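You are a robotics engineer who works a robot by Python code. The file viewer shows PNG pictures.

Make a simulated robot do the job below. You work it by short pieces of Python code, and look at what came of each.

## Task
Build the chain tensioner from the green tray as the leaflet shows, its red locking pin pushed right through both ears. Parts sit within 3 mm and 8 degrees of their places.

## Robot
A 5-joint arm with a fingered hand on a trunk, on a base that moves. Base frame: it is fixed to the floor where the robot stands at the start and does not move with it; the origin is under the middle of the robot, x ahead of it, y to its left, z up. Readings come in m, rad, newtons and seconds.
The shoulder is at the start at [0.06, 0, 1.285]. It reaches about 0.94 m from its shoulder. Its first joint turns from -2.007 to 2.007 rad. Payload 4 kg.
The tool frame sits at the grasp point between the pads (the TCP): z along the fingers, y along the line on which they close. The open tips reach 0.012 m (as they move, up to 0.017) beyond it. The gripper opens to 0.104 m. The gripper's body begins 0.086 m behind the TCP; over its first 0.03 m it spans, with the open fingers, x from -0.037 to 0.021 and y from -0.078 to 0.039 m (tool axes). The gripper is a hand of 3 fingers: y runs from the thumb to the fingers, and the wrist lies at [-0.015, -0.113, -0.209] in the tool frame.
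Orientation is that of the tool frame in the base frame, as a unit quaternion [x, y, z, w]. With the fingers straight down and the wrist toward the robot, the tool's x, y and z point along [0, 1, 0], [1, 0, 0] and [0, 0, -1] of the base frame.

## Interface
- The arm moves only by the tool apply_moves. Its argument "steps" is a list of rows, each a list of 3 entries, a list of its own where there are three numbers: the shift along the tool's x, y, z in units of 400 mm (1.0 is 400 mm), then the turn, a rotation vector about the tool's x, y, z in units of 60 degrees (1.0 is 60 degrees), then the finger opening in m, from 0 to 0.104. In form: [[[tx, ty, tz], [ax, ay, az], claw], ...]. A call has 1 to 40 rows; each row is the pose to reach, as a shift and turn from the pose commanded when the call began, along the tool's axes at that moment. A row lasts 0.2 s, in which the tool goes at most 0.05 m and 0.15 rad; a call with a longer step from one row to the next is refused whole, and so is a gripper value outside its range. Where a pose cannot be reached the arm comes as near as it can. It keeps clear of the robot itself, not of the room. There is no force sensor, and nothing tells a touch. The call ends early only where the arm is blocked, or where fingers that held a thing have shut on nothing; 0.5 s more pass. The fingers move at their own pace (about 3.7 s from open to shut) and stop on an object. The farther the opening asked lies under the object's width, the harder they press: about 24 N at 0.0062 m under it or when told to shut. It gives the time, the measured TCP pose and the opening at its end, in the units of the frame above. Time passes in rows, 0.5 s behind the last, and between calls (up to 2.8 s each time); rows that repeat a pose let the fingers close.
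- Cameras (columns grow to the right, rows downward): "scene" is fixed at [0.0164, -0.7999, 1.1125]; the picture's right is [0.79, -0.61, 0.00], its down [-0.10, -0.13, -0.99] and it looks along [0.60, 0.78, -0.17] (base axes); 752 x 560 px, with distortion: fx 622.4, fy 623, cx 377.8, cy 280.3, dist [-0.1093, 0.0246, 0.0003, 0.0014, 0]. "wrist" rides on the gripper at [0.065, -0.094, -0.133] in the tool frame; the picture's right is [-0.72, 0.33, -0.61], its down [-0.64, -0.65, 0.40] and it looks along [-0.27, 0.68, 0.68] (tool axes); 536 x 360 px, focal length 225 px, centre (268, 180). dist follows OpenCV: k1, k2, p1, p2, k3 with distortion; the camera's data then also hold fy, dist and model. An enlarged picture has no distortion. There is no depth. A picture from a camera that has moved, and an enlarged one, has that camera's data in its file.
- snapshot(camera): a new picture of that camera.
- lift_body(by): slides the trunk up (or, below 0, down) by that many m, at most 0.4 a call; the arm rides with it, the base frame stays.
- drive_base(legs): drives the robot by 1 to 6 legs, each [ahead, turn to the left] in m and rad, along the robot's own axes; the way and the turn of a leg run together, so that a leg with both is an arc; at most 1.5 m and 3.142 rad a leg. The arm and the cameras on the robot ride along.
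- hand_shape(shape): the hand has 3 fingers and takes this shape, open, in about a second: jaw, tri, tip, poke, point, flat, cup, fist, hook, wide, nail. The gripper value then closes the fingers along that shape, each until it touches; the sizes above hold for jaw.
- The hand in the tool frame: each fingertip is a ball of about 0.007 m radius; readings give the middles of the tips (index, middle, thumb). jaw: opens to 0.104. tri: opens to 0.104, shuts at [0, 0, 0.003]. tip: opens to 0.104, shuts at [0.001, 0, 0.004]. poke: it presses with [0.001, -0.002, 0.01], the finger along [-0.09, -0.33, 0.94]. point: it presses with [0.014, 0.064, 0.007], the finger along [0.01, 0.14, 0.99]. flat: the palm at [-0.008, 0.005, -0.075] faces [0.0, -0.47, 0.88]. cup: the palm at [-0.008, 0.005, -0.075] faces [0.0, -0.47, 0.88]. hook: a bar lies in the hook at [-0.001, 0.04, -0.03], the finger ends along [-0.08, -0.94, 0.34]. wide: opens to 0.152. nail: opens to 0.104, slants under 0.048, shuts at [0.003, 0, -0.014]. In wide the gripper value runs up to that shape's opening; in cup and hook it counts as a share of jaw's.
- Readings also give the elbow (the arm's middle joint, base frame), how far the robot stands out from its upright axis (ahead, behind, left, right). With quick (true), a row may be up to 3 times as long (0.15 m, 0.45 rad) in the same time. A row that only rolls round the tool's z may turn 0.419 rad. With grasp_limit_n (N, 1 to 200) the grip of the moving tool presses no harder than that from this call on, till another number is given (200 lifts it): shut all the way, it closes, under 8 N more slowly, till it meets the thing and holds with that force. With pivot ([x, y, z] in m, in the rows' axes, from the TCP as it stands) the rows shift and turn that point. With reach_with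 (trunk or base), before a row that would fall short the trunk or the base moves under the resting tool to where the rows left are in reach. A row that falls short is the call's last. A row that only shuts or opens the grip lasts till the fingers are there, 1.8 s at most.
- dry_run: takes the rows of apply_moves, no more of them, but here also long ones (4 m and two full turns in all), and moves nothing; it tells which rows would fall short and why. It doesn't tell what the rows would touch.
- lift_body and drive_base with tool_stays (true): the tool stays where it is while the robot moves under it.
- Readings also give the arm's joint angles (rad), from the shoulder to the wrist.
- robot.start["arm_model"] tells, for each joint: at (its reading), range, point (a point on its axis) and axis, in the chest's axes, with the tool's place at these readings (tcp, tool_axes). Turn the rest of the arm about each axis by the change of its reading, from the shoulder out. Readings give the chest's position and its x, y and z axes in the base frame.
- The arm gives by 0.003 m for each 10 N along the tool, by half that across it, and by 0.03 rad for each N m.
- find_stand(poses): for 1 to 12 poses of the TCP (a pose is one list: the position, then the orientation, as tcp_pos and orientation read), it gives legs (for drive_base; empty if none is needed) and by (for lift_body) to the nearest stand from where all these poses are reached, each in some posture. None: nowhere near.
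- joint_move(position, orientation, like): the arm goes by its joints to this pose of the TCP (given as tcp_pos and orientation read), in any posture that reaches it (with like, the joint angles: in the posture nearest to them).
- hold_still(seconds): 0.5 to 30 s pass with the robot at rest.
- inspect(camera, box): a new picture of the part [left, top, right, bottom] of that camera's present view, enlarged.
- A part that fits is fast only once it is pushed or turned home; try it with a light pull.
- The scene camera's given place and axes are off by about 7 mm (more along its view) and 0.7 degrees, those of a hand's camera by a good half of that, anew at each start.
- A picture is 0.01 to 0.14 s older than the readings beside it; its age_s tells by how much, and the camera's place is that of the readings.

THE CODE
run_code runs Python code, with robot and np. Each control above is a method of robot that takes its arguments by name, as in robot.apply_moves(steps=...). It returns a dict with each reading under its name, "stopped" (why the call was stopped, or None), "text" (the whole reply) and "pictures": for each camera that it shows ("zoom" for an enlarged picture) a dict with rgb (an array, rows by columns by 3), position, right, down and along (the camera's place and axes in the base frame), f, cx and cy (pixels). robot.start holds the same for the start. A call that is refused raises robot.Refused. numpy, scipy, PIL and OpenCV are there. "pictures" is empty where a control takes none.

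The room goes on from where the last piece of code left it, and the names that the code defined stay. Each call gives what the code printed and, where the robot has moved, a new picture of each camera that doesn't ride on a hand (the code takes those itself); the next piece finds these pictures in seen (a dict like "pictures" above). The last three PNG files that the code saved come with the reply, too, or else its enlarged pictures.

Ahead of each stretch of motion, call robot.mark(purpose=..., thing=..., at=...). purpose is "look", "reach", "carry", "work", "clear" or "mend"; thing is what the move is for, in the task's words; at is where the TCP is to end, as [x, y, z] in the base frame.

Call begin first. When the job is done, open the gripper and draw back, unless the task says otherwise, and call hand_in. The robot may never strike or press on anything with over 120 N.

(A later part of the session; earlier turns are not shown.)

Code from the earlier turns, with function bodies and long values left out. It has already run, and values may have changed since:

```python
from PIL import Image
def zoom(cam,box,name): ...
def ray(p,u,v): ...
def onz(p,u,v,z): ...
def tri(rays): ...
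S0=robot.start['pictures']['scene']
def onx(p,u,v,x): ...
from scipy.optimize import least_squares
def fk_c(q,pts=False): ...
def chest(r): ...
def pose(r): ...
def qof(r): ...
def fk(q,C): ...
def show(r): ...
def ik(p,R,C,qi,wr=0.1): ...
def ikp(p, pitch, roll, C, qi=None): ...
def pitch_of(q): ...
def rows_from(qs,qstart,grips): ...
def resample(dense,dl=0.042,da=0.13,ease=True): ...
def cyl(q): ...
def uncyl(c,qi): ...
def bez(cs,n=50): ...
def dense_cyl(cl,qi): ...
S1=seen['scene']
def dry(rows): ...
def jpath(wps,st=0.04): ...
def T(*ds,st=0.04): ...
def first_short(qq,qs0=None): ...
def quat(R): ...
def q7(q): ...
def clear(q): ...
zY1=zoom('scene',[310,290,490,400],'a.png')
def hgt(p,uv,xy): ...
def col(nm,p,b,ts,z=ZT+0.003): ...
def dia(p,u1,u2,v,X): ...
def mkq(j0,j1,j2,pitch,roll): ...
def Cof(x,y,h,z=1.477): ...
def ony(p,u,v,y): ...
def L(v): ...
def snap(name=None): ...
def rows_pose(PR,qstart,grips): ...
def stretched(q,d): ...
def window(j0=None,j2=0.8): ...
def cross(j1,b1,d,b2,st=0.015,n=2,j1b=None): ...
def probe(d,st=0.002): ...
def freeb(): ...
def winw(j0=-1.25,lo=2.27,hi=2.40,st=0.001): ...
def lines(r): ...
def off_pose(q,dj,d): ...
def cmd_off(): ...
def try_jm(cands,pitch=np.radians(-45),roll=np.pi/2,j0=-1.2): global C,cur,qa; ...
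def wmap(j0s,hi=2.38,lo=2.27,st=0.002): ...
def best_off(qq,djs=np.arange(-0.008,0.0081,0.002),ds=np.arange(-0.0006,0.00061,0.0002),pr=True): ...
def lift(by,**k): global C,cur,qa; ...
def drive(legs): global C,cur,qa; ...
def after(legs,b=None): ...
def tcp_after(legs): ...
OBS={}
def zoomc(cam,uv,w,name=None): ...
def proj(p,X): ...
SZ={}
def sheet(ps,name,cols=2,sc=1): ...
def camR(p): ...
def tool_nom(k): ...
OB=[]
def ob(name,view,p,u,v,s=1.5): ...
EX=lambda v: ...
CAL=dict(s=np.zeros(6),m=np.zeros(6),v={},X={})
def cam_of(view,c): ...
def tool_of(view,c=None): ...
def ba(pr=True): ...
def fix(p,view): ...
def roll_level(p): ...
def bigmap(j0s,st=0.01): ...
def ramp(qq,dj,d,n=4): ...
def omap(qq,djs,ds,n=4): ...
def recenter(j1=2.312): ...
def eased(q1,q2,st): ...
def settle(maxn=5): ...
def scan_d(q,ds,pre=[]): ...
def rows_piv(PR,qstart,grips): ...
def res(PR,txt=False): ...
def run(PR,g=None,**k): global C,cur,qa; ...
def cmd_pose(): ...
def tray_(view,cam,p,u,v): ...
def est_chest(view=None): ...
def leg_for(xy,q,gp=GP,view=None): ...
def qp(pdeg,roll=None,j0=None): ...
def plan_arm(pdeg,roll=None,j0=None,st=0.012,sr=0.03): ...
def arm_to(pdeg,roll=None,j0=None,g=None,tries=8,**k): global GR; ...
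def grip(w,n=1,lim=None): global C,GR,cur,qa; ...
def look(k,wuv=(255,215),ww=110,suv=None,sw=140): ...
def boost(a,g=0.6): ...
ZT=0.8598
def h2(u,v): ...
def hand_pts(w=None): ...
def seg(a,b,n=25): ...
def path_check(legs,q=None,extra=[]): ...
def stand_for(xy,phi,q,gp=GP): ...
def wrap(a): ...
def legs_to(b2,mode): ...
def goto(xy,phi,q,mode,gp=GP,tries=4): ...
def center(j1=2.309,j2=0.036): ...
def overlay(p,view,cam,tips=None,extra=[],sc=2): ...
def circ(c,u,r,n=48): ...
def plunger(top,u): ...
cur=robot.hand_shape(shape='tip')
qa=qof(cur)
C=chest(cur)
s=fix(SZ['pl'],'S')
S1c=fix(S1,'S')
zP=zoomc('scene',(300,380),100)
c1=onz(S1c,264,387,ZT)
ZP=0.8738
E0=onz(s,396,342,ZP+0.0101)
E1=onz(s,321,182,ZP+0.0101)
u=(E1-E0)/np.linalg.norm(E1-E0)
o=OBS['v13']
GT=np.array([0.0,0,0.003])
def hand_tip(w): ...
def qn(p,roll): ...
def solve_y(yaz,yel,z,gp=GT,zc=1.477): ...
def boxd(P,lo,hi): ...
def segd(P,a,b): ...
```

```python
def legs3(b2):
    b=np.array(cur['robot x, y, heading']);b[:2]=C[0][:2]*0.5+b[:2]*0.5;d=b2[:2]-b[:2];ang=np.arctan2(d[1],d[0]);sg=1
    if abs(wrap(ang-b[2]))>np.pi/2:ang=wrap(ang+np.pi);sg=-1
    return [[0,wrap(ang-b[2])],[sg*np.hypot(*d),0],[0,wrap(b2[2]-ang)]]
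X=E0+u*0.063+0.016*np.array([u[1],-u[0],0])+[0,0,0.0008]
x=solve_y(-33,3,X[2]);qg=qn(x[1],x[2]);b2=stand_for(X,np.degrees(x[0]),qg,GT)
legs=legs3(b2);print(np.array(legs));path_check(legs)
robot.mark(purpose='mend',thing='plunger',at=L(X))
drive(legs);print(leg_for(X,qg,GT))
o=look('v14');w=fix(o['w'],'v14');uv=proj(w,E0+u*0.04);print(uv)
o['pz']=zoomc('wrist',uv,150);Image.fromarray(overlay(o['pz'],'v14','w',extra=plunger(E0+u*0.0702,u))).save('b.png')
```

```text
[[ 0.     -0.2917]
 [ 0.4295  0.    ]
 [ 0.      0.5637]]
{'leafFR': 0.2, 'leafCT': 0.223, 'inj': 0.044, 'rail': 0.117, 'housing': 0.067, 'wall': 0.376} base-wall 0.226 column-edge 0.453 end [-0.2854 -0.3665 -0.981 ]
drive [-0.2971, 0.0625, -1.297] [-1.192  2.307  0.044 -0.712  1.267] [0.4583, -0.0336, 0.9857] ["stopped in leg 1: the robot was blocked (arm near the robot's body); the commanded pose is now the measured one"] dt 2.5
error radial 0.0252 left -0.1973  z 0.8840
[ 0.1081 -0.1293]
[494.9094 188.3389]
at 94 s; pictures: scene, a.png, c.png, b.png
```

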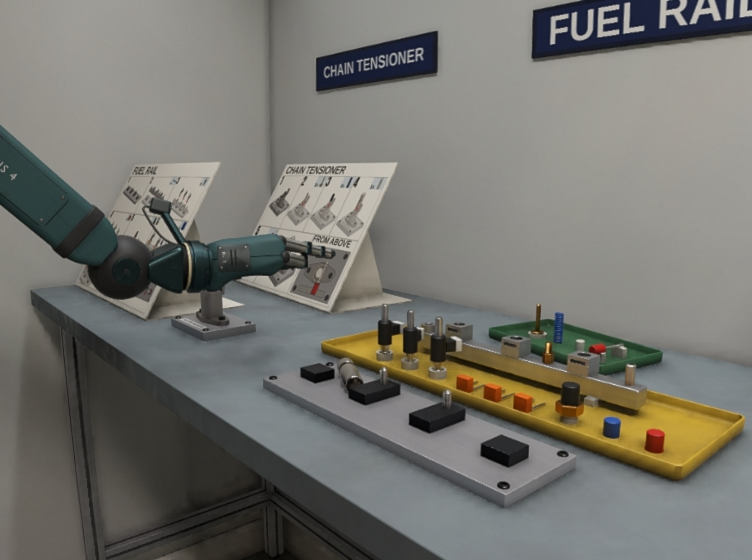

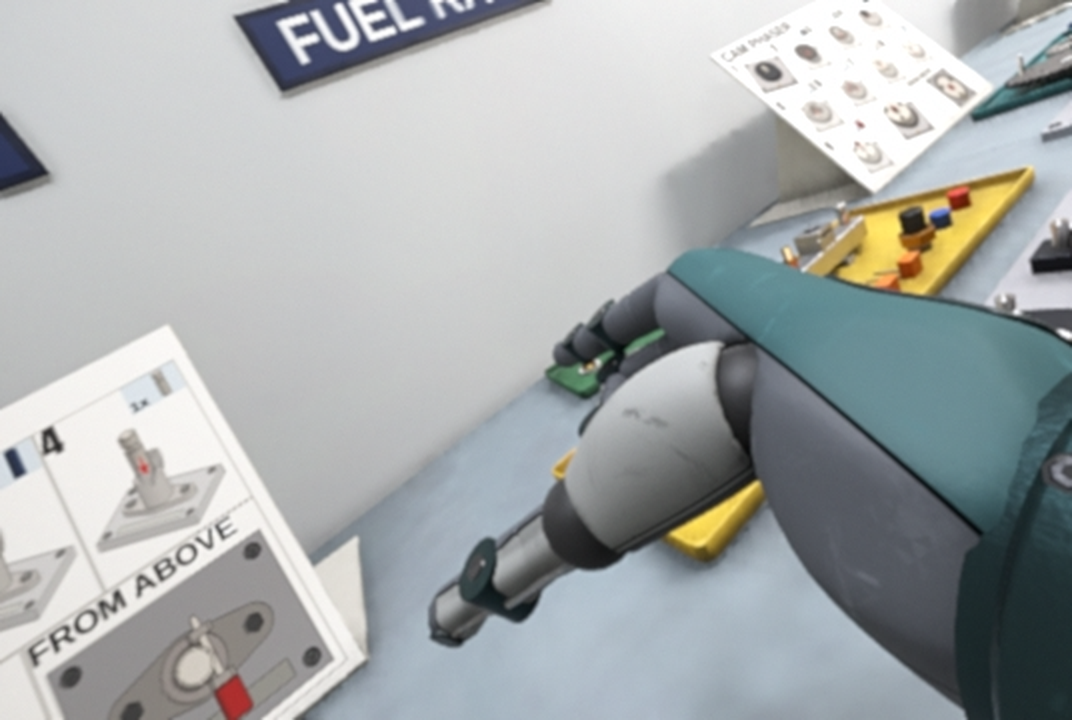

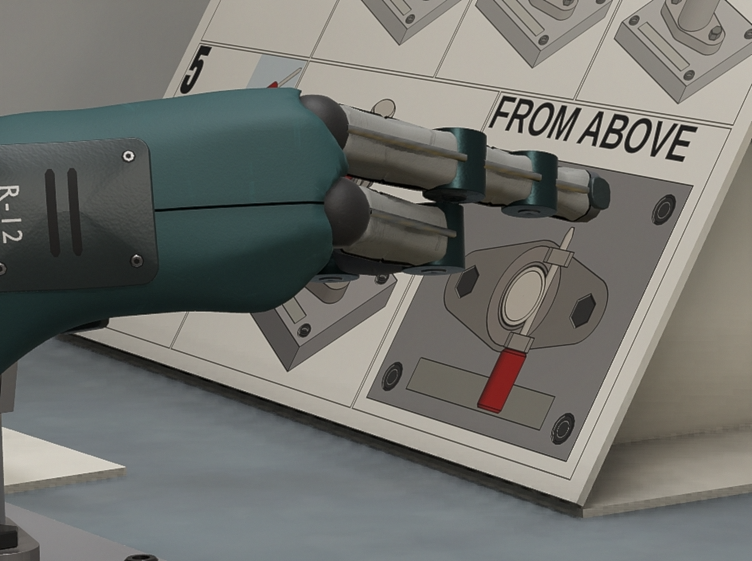

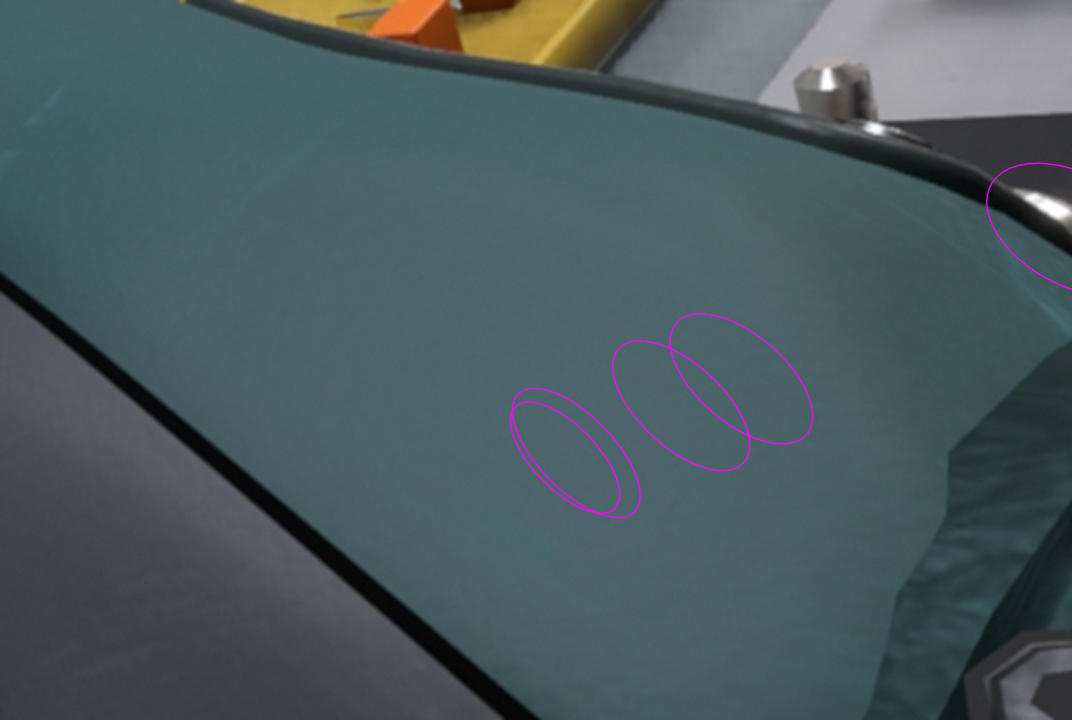

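```python
def center(j1=2.314,j2=0.034,j0=-1.2):
    for k in range(3):
        if abs(qa[1]-j1)<0.0025 and abs(qa[0]-j0)<0.004 and abs(qa[2]-j2)<0.008:return
        run([fk_c(q) for q in jpath([qa,mkq(j0,j1,j2,pitch_of(qa),qa[4])],0.004)])
center()
legs=legs3(b2);print(np.array(legs))
drive(legs)
```

```text
[-1.199  2.302  0.058 -0.721  1.267] pitch 3.9 [0.4572, -0.0289, 0.9848] 0.0958 []
[-1.201  2.307  0.051 -0.717  1.267] pitch 4.0 [0.4574, -0.0278, 0.9836] 0.0958 []
[-1.199  2.314  0.033 -0.709  1.267] pitch 3.9 [0.4575, -0.0296, 0.9847] 0.0958 []
[[ 0.     -0.247 ]
 [ 0.4294  0.    ]
 [ 0.      0.563 ]]
drive [-0.2882, -0.3674, -0.976] [-1.199  2.32   0.019 -0.7    1.267] [0.4597, -0.2204, 0.9866] [] dt 5.2
at 103 s; pictures: scene
```

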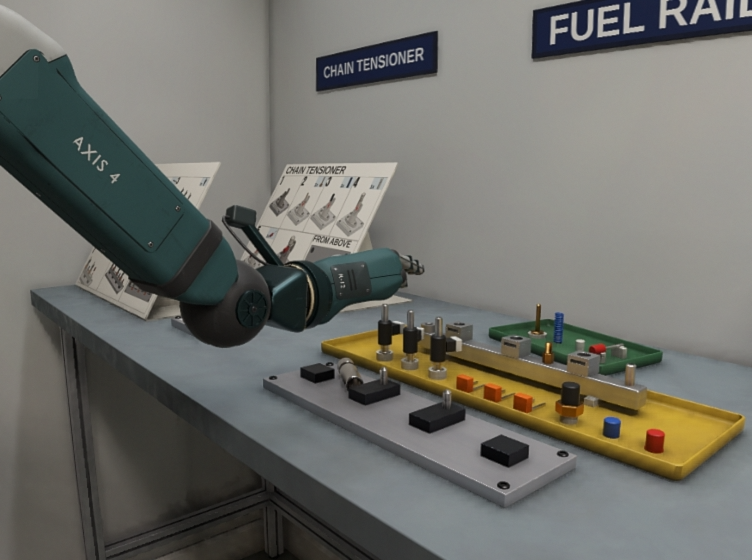

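```python
print(np.degrees(x));leg_for(X,qp(np.degrees(x[1]),x[2],-1.198),GT)
print(arm_to(20,roll=x[2],j0=-1.198,g=0.058,tries=5))
o=look('v15');w=fix(o['w'],'v15');uv=proj(w,E0+u*0.05);print(uv)
o['pz']=zoomc('wrist',uv,150);Image.fromarray(overlay(o['pz'],'v15','w',extra=plunger(E0+u*0.0702,u))).save('b.png')
Image.fromarray(overlay(o['s'],'v15','s')).save('c.png');print(cur['fingertips'])
```

```text
[12.0892 27.4054 62.3144]
error radial 0.0005 left -0.0032  z 0.8857
  rows 24 ok dj 0.000..0.009 bad 0 want 0.0017 use 0.0030 d 0.00020
[-1.196  2.309  0.045 -0.433  1.091] pitch 20.1 [0.445, -0.2273, 0.9133] 0.0585 []
True
[288.1587 278.5392]
[[-0.0009, 0.0363, 0.0039], [-0.0093, -0.0042, -0.0477], [-0.0002, -0.037, 0.0026]]
at 109 s; pictures: scene, a.png, b.png, c.png
```

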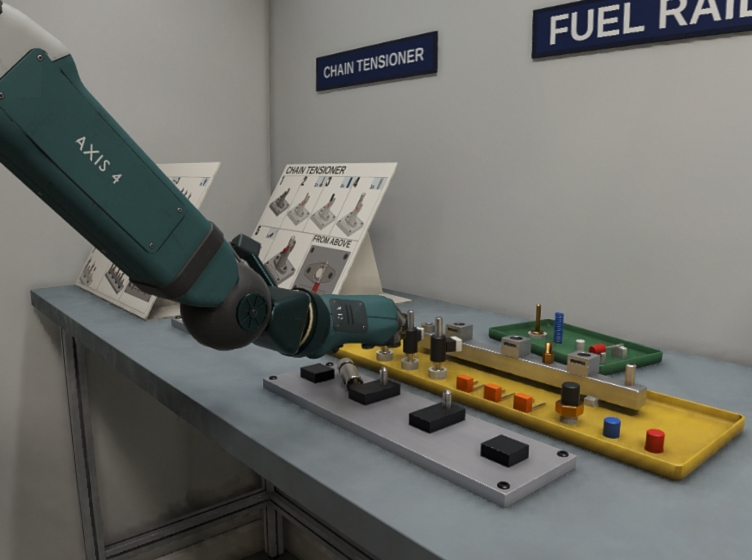

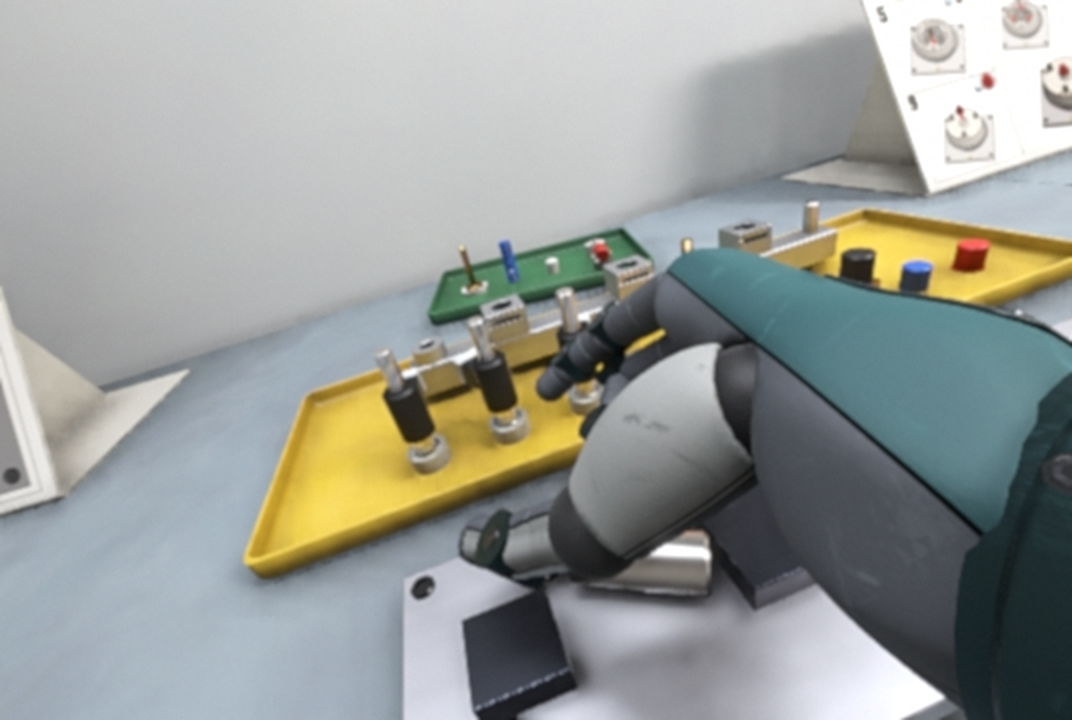

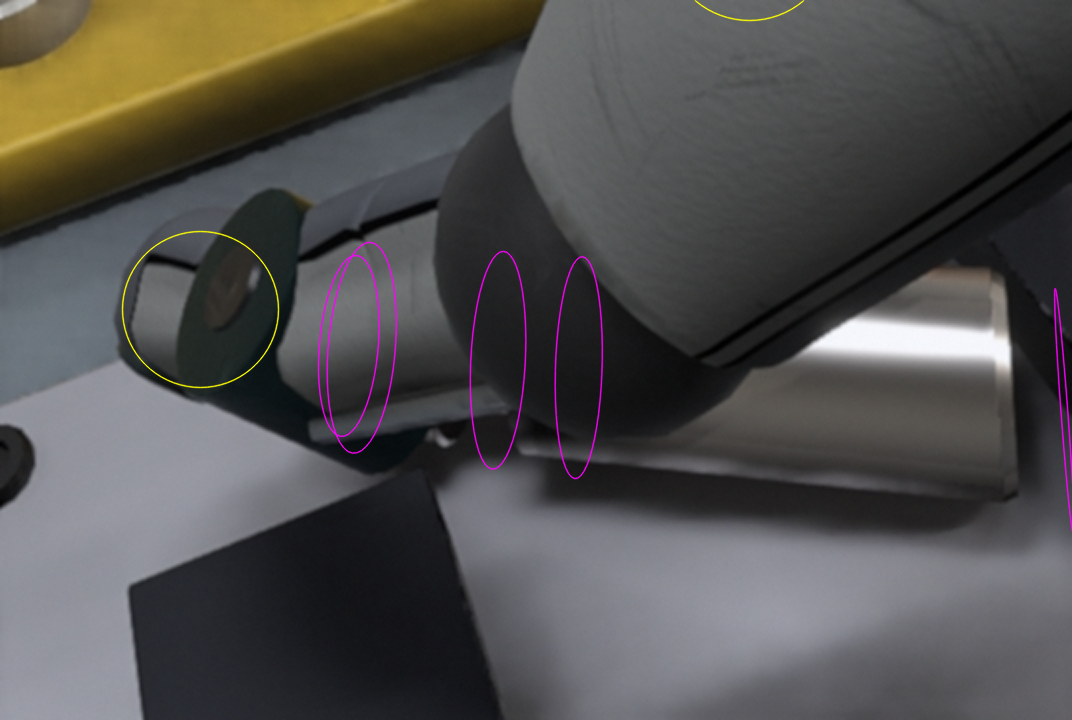

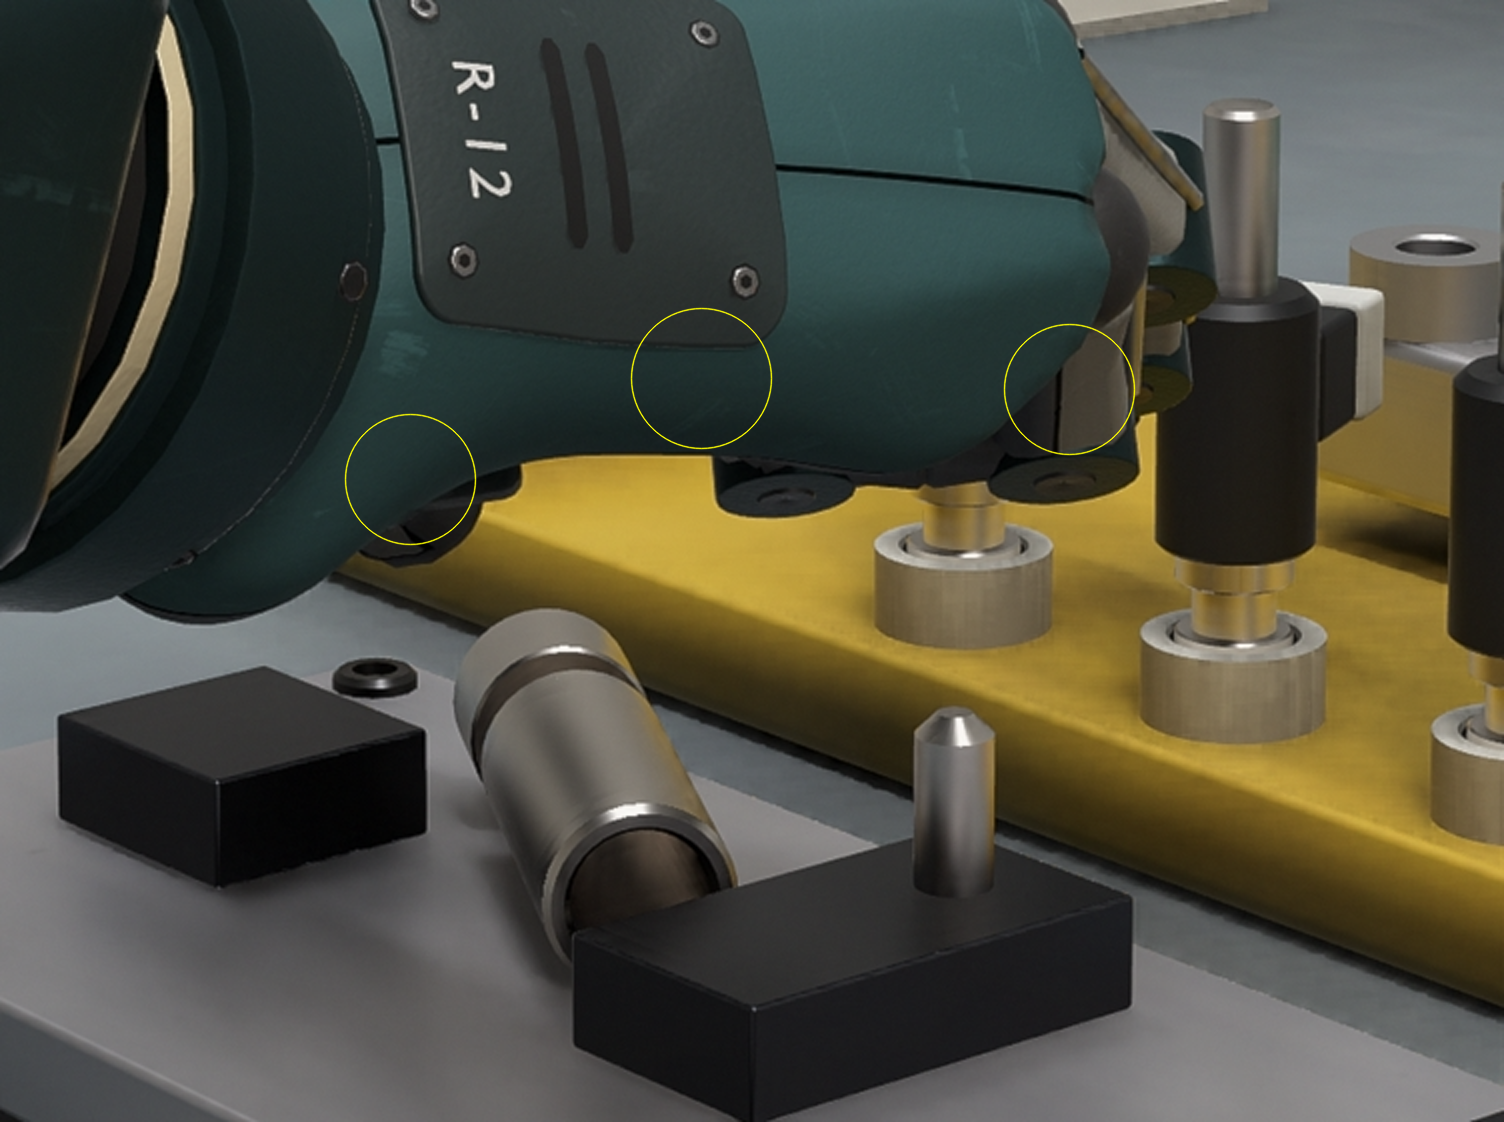

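```python
o=OBS['v15'];o['wz2']=[zoomc('wrist',uv,100) for uv in [(255,326),(360,290),(225,180),(250,130)]]
sheet(o['wz2'],'a.png')
```

```text
at 109 s; pictures: a.png
```

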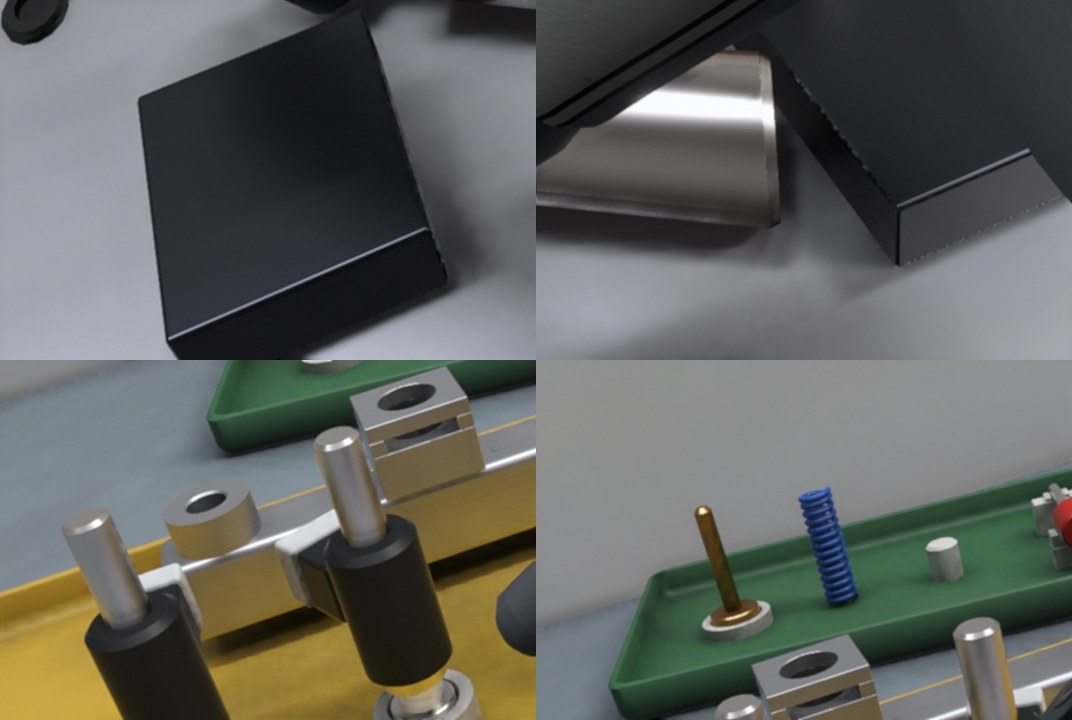

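```python
a=o['wz2'];s=SZ['pl']
for nm,w_,s_ in [('b1nf',(428,230),(70,249)),('b1nfb',(447,284),(71,330)),('b1nb',(361,10),(231,209)),('b1fb',(138,99),(106,159))]:
    ob(nm,'v15',a[0],*w_);ob(nm,'S',s,*s_,2)
ob('b1ff','v15',a[0],167,340);ob('b1ff','S',zP,381,185,2)
for nm,w_,s_ in [('b2ff',(898-536,207),(346,369)),('b2ffb',(899-536,266),(346,454)),('b2nf',(1029-536,152),(486,425))]:
    ob(nm,'v15',a[1],*w_);ob(nm,'S',s,*s_,2)
ob('i1','v15',a[2],86,518-360);ob('i1','S',zY1,313,111);ob('i2','v15',a[2],335,436-360);ob('i2','S',zY1,420,137);ob('i3','v15',a[3],977-536,627-360);ob('i3','S',zY1,536,166)
ob('boss','v15',a[2],206,501-360);ob('boss','S',zY1,494,191);ob('cup1','v15',a[2],406,397-360);ob('cup1','S',zY1,622,193)
ob('gT','v15',a[3],702-536,507-360);ob('spT','v15',a[3],815-536,494-360);ob('peg','v15',a[3],941-536,543-360)
ba(False)
for k in ('b1nf','b1nfb','b1nb','b1fb','b2ff','b2ffb','b2nf','i1','i2','i3','gT','spT','peg','cr2b','tc'):print(k,CAL['X'][k])
print(CAL['v']['v15'])
ZP=(CAL['X']['b1nfb'][2]+CAL['X']['b2ffb'][2])/2
s=fix(SZ['pl'],'S');E0=onz(s,396,342,ZP+0.0101);E1=onz(s,321,182,ZP+0.0101);u=(E1-E0)/np.linalg.norm(E1-E0);print(ZP,E0,E1)
Image.fromarray(overlay(o['pz'],'v15','w',extra=plunger(E0+u*0.0702,u))).save('b.png')
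```

```text
scene [ 0.0116  0.0046 -0.0034 -0.0086 -0.002   0.0075] mount [ 0.0002  0.0013 -0.0001  0.0027 -0.0002 -0.0001] cost 58.7 n 95
  res ('tool', 'v1', (-0.0011, -0.0306, 0.0031)) v1 [0.7086 3.0154]
  res b2nf v15 [ 0.0244 -2.6992]
  res b2nf S [-12.8994   2.1078]
b1nf [ 0.3805 -0.2208  0.8841]
b1nfb [ 0.3803 -0.2208  0.8725]
b1nb [ 0.4076 -0.2192  0.884 ]
b1fb [ 0.4057 -0.1897  0.8841]
b2ff [ 0.3846 -0.2814  0.884 ]
b2ffb [ 0.3843 -0.2815  0.8726]
b2nf [ 0.3881 -0.3005  0.8806]
i1 [ 0.518  -0.1721  0.9379]
i2 [ 0.5217 -0.2197  0.9379]
i3 [ 0.5244 -0.2677  0.938 ]
gT [ 0.7775 -0.2179  0.9136]
spT [ 0.7715 -0.2604  0.9081]
peg [ 0.7651 -0.3036  0.8782]
cr2b [ 0.7777 -0.346   0.8646]
tc [0.2078 0.6787 0.8587]
[-0.0005  0.     -0.0002 -0.0006  0.0001 -0.0003]
0.8725653674080232 [ 0.3968 -0.2742  0.8827] [ 0.4271 -0.2131  0.8827]
at 109 s; pictures: b.png
```

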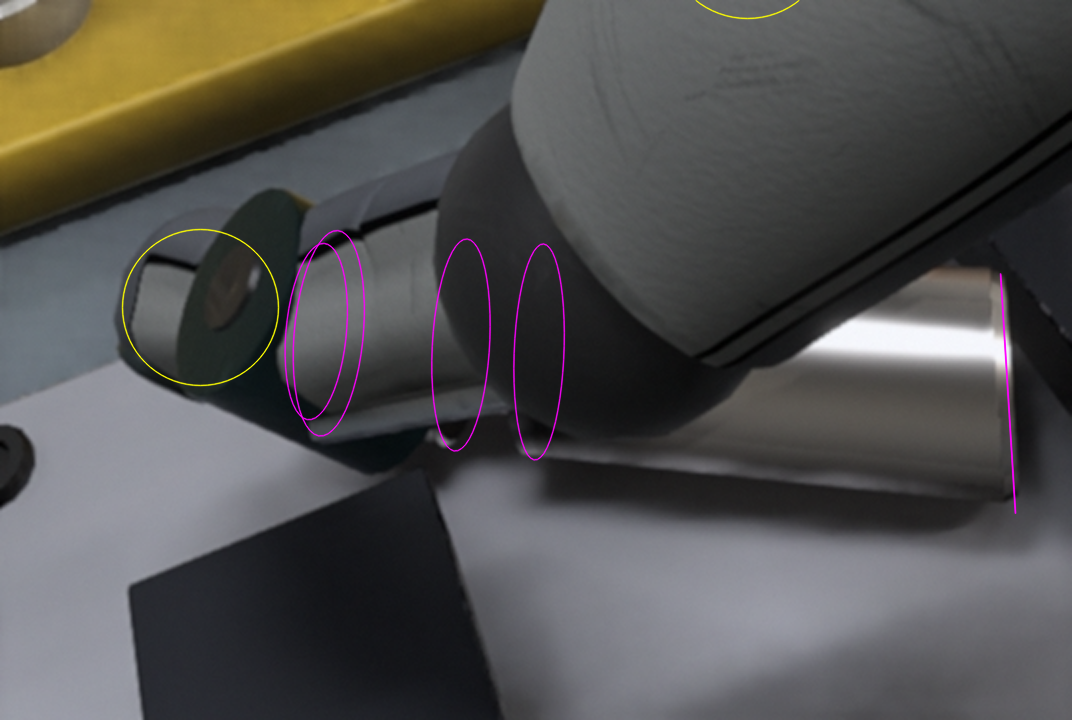

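```python
OB[:]=[o_ for o_ in OB if o_[0]!='b2nf'];ba(False)
ZP=(CAL['X']['b1nfb'][2]+CAL['X']['b2ffb'][2])/2
s=fix(SZ['pl'],'S');E0=onz(s,396,342,ZP+0.0098);E1=onz(s,321,182,ZP+0.0098);u=(E1-E0)/np.linalg.norm(E1-E0);print(ZP,E0,E1)
X=E0+u*0.063+0.015*np.array([u[1],-u[0],0])+[0,0,0.001]
x=solve_y(-33,5,X[2]);print(X,np.degrees(x))
qg=mkq(qa[0],2.313,0.037,x[1],x[2]);leg=leg_for(X,qg,GT,'v15');print(leg)
for pd_,w_ in ((24.5,0.058),(25,0.058),(25,0.02),(26.5,0.022),(np.degrees(x[1]),0.022)):
    q=mkq(qa[0],2.313,0.037,np.radians(pd_),x[2]);p,R=fk(q,C);pg_,Rg_=fk(qg,C);p=p+np.r_[(X-pg_-Rg_@GT)[:2],0];H=hand_tip(w_);P=p+H[:,:3]@R.T;r_=H[:,3]
    print(pd_,w_,'thumb',P[42],'index',P[0],'b1 %.4f'%(boxd(P,(0.38,-0.22,0.87),(0.4072,-0.19,0.884))-r_).min(),'plunger now %.4f'%(segd(P,E0,E1)-r_-0.01).min())
```

```text
scene [ 0.0124  0.0039 -0.0024 -0.0091 -0.0011  0.0086] mount [ 0.0001  0.0014 -0.      0.0025  0.0005  0.0003] cost 30.1 n 93
  res ('tool', 'v1', (-0.0011, -0.0306, 0.0031)) v1 [0.7062 3.0617]
0.8725616608448483 [ 0.3979 -0.2731  0.8824] [ 0.428  -0.2119  0.8824]
[ 0.4392 -0.2232  0.8834] [10.5601 27.2567 59.2639]
error radial 0.0076 left 0.0021  z 0.8832
[0.0197 0.0277]
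24.5 0.058 thumb [ 0.4131 -0.2036  0.8887] index [ 0.476  -0.2397  0.8974] b1 -0.0007 plunger now 0.0002
25 0.058 thumb [ 0.4122 -0.2038  0.887 ] index [ 0.4751 -0.2399  0.8953] b1 -0.0025 plunger now 0.0004
25 0.02 thumb [ 0.4283 -0.2136  0.8892] index [ 0.459  -0.2301  0.8931] b1 0.0069 plunger now -0.0110
26.5 0.022 thumb [ 0.4246 -0.2137  0.8839] index [ 0.4571 -0.2312  0.8873] b1 0.0010 plunger now -0.0153
27.256668781578856 0.022 thumb [ 0.4232 -0.214   0.8814] index [ 0.4557 -0.2316  0.8844] b1 -0.0017 plunger now -0.0144
at 109 s; pictures: none, as the robot has not moved
```

```python
import inspect as _i, time
r=robot.snapshot(camera='scene');Image.fromarray(r['pictures']['scene']['rgb']).resize((1504,1120),Image.LANCZOS).save('b.png')
w=snap('a.png')
zoomc('scene',proj(fix(S0,'S'),np.array([0.43,-0.24,0.89])),140,'c.png')
print(robot.start['arm_model'])
```

```text
{'at': [-0.65101, 2.59042, 0.0, 0.91892, 0.0, -2.0101, 0.10018], 'range': [[-1.95477, 1.95477], [-0.31416, 2.70526], [0.0, 0.0], [0.03491, 2.56563], [0.0, 0.0], [-2.00713, 2.00713], [-3.00197, 3.00197]], 'point': [[0.06, -0.0001, -0.0999], [0.06, -0.0001, 0.0001], [0.1024, 0.0322, -0.0867], [0.1761, 0.0883, -0.3086], [0.1713, 0.0847, -0.4279], [0.1024, 0.0322, -0.653], [0.1579, 0.0745, -0.648]], 'axis': [[0.0, 0.0001, -1.0], [-0.6059, 0.7955, 0.0001], [0.0, 0.0, 0.0], [-0.6059, 0.7955, 0.0001], [0.0, 0.0, 0.0], [-0.6059, 0.7955, 0.0001], [0.7935, 0.6044, 0.0715]], 'slides': [False, False, False, False, False, False, False], 'tcp': [0.2798, 0.1907, -0.6697], 'tool_axes': [[-0.6086, 0.7872, 0.0999], [0.4808, 0.2657, 0.8356], [0.6312, 0.5565, -0.5402]]}
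at 109 s; pictures: b.png, a.png, c.png
```

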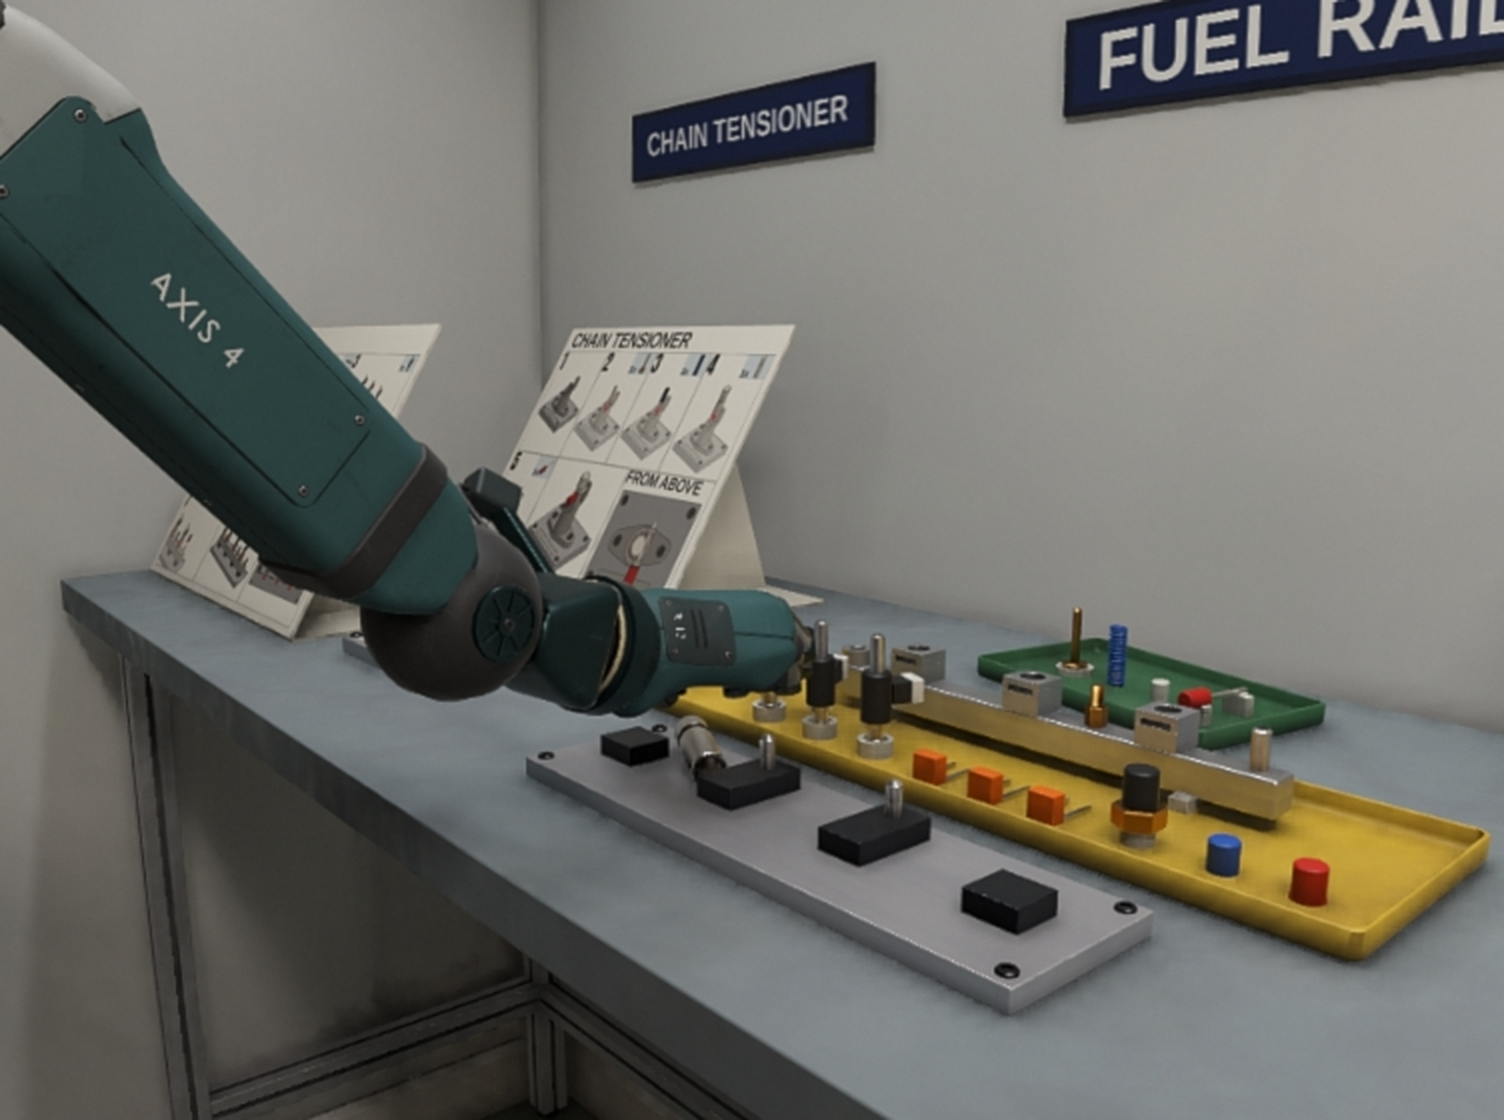

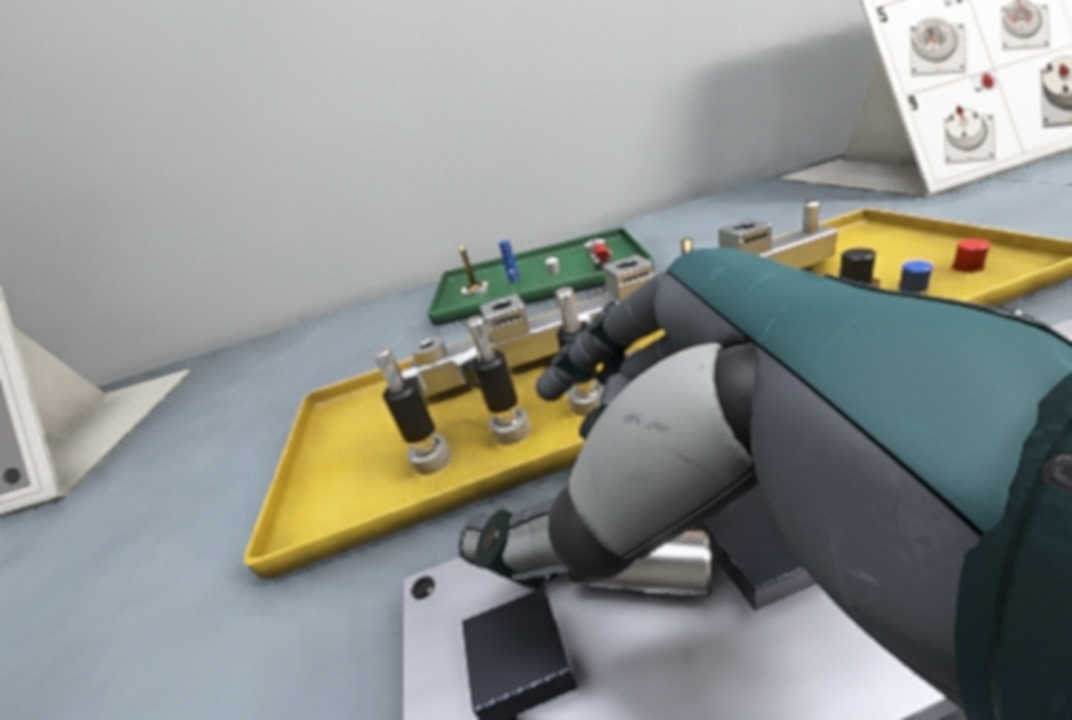

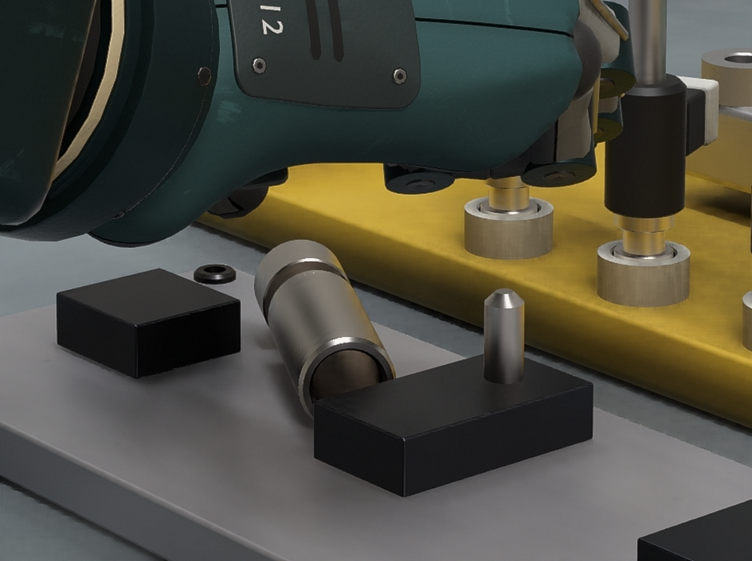

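```python
robot.mark(purpose='mend',thing='plunger',at=L(X))
leg=leg_for(X,qg,GT,'v15');print(leg)
path_check([leg])
drive([leg])
o=look('v16')
print(leg_for(X,qg,GT,'v16'))
```

```text
error radial 0.0076 left 0.0021  z 0.8832
[0.0197 0.0277]
{'leafFR': 0.443, 'leafCT': 0.367, 'inj': 0.031, 'rail': 0.117, 'housing': 0.304, 'wall': 0.402} base-wall 0.605 column-edge 0.446 end [-0.277  -0.3836 -0.9503]
drive [-0.2756, -0.3856, -0.948] [-1.197  2.311  0.044 -0.435  1.089] [0.4518, -0.2222, 0.9126] [] dt 1.2
error radial -0.0010 left 0.0001  z 0.8835
[-0.0025 -0.003 ]
at 110 s; pictures: scene, a.png, b.png, c.png
```

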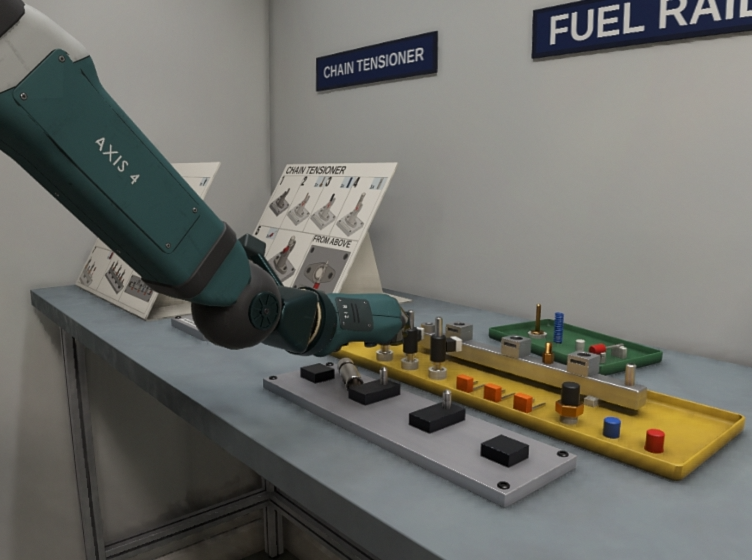

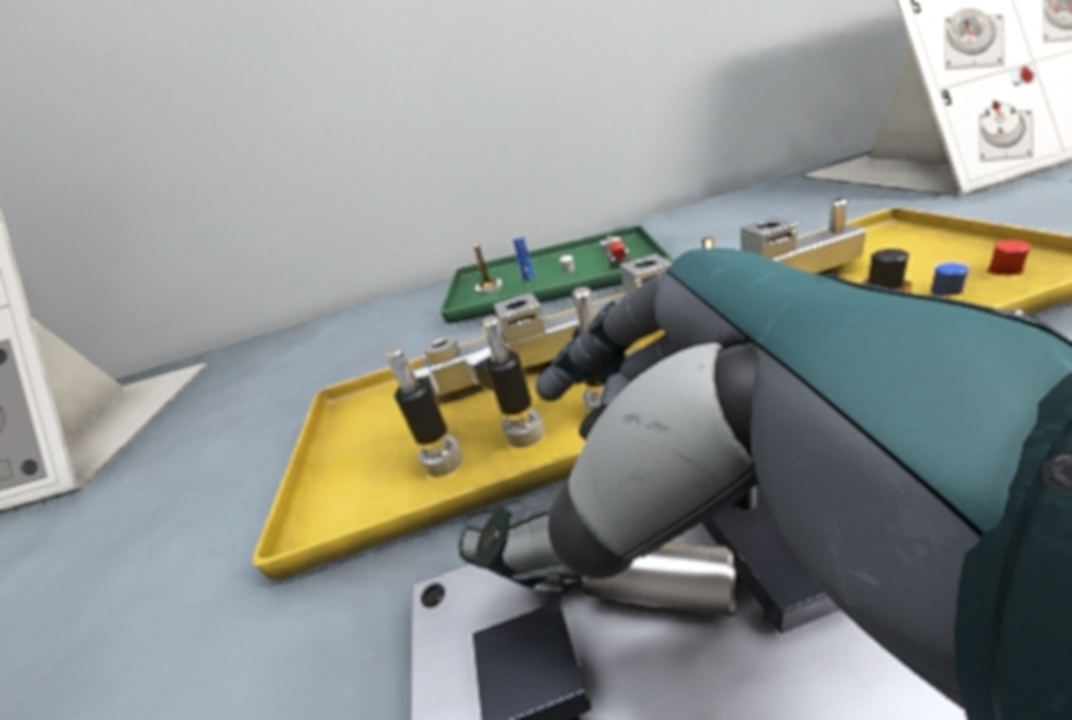

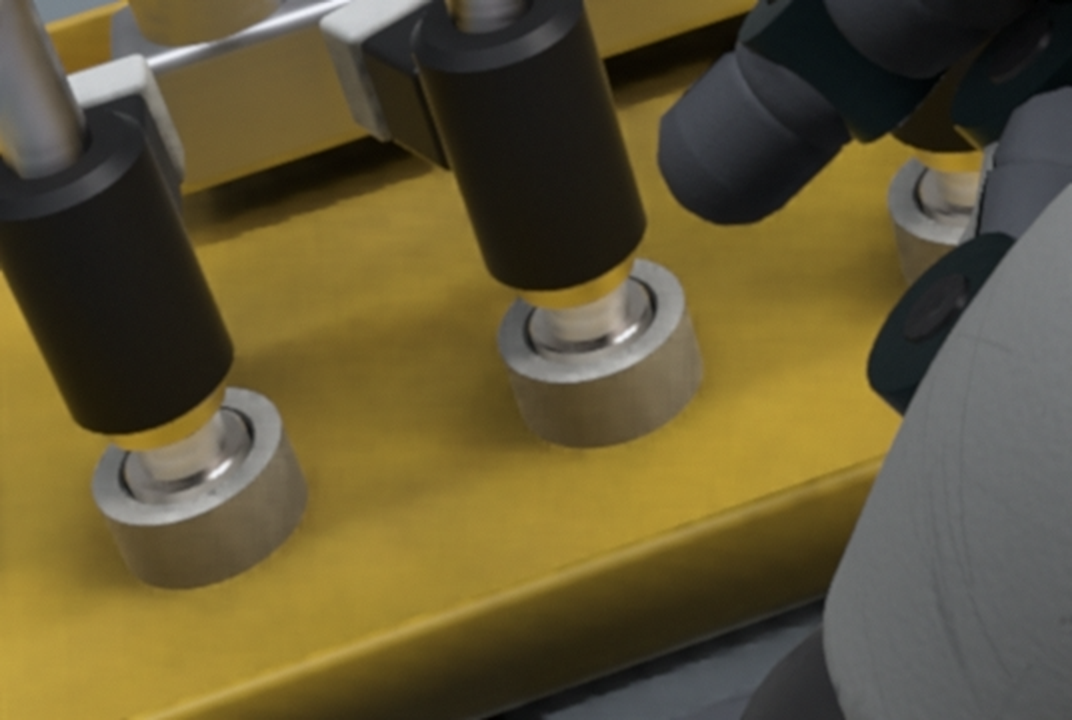

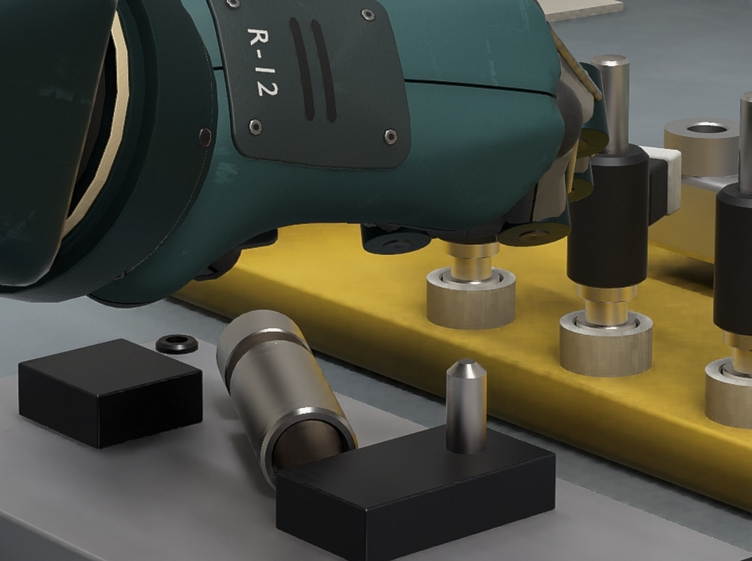

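```python
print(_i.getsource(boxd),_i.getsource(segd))
Ce=est_chest('v16')
def clr(pd,roll,w,A=E0,B=E1,Ce=Ce):
    q=qp(pd,roll);p,R=fk(q,Ce);H=hand_tip(w);P=p+H[:,:3]@R.T;r=H[:,3]
    def bd(lo,hi):
        d=np.maximum(np.maximum(np.array(lo)-P,P-np.array(hi)),0);return np.linalg.norm(d,axis=1)-r
    def sd(a,b,rr):
        a=np.array(a);b=np.array(b);t=np.clip((P-a)@(b-a)/((b-a)@(b-a)),0,1);return np.linalg.norm(P-(a+np.outer(t,b-a)),axis=1)-r-rr
    D=dict(b1=bd([0.38,-0.22,0.87],[0.407,-0.19,0.884]),b2=bd([0.384,-0.308,0.87],[0.438,-0.281,0.884]),dow=sd([0.422,-0.293,0.88],[0.422,-0.293,0.9],0.004),plate=P[:,2]-r-0.8726,pl=sd(A,B,0.01))
    s=' '.join('%s %.1f(%d)'%(k,v.min()*1000,v.argmin()) for k,v in D.items())
    print(pd,w,s,'| mid-pl %.1f th-pl %.1f'%(D['pl'][21:42].min()*1000,D['pl'][42:63].min()*1000),'thumb',P[42].round(4),'idx',P[0].round(4))
print(E0,E1,qg)
for pd in (22,23,24,24.5,25,26,27.2):
    for w in (0.058,0.04,0.024):clr(pd,qg[4],w)
```

```text
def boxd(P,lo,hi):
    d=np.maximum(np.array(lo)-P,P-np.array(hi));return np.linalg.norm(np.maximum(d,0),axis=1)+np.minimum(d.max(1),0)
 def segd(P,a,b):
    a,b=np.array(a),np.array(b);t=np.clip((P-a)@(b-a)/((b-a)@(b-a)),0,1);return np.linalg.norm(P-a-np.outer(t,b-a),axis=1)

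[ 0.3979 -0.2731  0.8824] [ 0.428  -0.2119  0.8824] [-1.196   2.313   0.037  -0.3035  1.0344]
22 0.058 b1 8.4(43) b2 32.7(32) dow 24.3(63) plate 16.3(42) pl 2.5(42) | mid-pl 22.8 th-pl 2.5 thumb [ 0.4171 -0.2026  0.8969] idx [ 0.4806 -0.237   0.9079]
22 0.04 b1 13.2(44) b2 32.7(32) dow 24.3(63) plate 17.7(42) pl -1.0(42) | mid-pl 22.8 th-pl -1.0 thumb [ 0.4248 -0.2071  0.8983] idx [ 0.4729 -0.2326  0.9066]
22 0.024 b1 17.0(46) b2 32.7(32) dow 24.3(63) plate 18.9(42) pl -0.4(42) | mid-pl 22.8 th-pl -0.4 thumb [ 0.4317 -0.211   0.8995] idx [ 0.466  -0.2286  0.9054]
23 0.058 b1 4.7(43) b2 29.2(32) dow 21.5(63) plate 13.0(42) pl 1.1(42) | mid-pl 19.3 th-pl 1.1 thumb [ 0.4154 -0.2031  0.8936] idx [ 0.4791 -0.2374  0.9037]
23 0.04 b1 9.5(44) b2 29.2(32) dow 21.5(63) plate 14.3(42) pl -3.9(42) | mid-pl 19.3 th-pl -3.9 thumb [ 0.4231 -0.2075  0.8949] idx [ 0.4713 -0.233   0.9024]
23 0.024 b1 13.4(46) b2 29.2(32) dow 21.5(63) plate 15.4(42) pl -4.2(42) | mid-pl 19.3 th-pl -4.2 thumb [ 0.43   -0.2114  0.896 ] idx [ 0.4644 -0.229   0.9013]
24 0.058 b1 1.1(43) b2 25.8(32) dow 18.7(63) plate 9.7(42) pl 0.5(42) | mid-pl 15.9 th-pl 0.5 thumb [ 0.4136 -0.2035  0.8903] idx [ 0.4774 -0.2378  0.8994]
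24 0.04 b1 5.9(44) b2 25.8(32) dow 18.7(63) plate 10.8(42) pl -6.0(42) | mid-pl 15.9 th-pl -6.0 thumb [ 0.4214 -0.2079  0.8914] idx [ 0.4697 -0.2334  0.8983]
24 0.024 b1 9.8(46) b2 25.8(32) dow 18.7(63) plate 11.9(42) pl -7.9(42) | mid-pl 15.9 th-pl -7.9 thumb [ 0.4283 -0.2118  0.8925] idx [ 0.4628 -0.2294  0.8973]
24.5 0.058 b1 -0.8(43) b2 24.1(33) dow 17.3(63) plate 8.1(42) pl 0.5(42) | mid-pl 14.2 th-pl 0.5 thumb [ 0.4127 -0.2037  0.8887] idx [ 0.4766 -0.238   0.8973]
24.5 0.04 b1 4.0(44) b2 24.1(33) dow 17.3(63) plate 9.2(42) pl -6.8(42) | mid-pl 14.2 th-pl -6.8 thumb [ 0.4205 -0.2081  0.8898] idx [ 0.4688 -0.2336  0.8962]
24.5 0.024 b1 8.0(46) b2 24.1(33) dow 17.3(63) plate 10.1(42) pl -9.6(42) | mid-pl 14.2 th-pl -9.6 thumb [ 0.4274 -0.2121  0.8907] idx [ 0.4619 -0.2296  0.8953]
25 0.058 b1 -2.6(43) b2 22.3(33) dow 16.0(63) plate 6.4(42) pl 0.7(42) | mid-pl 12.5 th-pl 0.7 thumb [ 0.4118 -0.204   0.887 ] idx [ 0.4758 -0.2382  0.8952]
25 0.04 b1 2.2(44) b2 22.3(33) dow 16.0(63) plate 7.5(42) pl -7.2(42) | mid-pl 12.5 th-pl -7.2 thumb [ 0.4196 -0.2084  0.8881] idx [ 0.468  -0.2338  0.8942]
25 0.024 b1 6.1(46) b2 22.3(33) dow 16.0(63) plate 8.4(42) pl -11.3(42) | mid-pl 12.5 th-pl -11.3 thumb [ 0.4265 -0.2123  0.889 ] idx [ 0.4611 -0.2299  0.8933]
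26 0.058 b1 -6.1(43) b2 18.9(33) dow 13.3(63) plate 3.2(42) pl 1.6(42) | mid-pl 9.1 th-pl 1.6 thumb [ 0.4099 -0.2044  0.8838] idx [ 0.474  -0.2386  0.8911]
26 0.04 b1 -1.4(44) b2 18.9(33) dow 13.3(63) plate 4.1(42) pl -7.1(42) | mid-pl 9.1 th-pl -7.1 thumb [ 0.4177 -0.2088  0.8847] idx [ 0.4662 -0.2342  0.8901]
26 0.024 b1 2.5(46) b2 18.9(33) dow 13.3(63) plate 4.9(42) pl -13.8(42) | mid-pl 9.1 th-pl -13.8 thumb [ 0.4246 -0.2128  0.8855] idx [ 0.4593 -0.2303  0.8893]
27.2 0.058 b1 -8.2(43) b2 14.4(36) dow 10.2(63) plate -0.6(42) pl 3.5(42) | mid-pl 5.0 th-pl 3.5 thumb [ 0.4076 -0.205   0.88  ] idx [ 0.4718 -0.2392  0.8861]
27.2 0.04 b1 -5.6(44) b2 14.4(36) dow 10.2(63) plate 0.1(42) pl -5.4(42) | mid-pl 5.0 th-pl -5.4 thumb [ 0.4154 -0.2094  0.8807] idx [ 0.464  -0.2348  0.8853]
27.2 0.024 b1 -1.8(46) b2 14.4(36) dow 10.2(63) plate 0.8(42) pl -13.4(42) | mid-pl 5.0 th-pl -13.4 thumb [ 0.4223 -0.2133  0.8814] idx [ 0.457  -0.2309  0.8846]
at 110 s; pictures: none, as the robot has not moved
```

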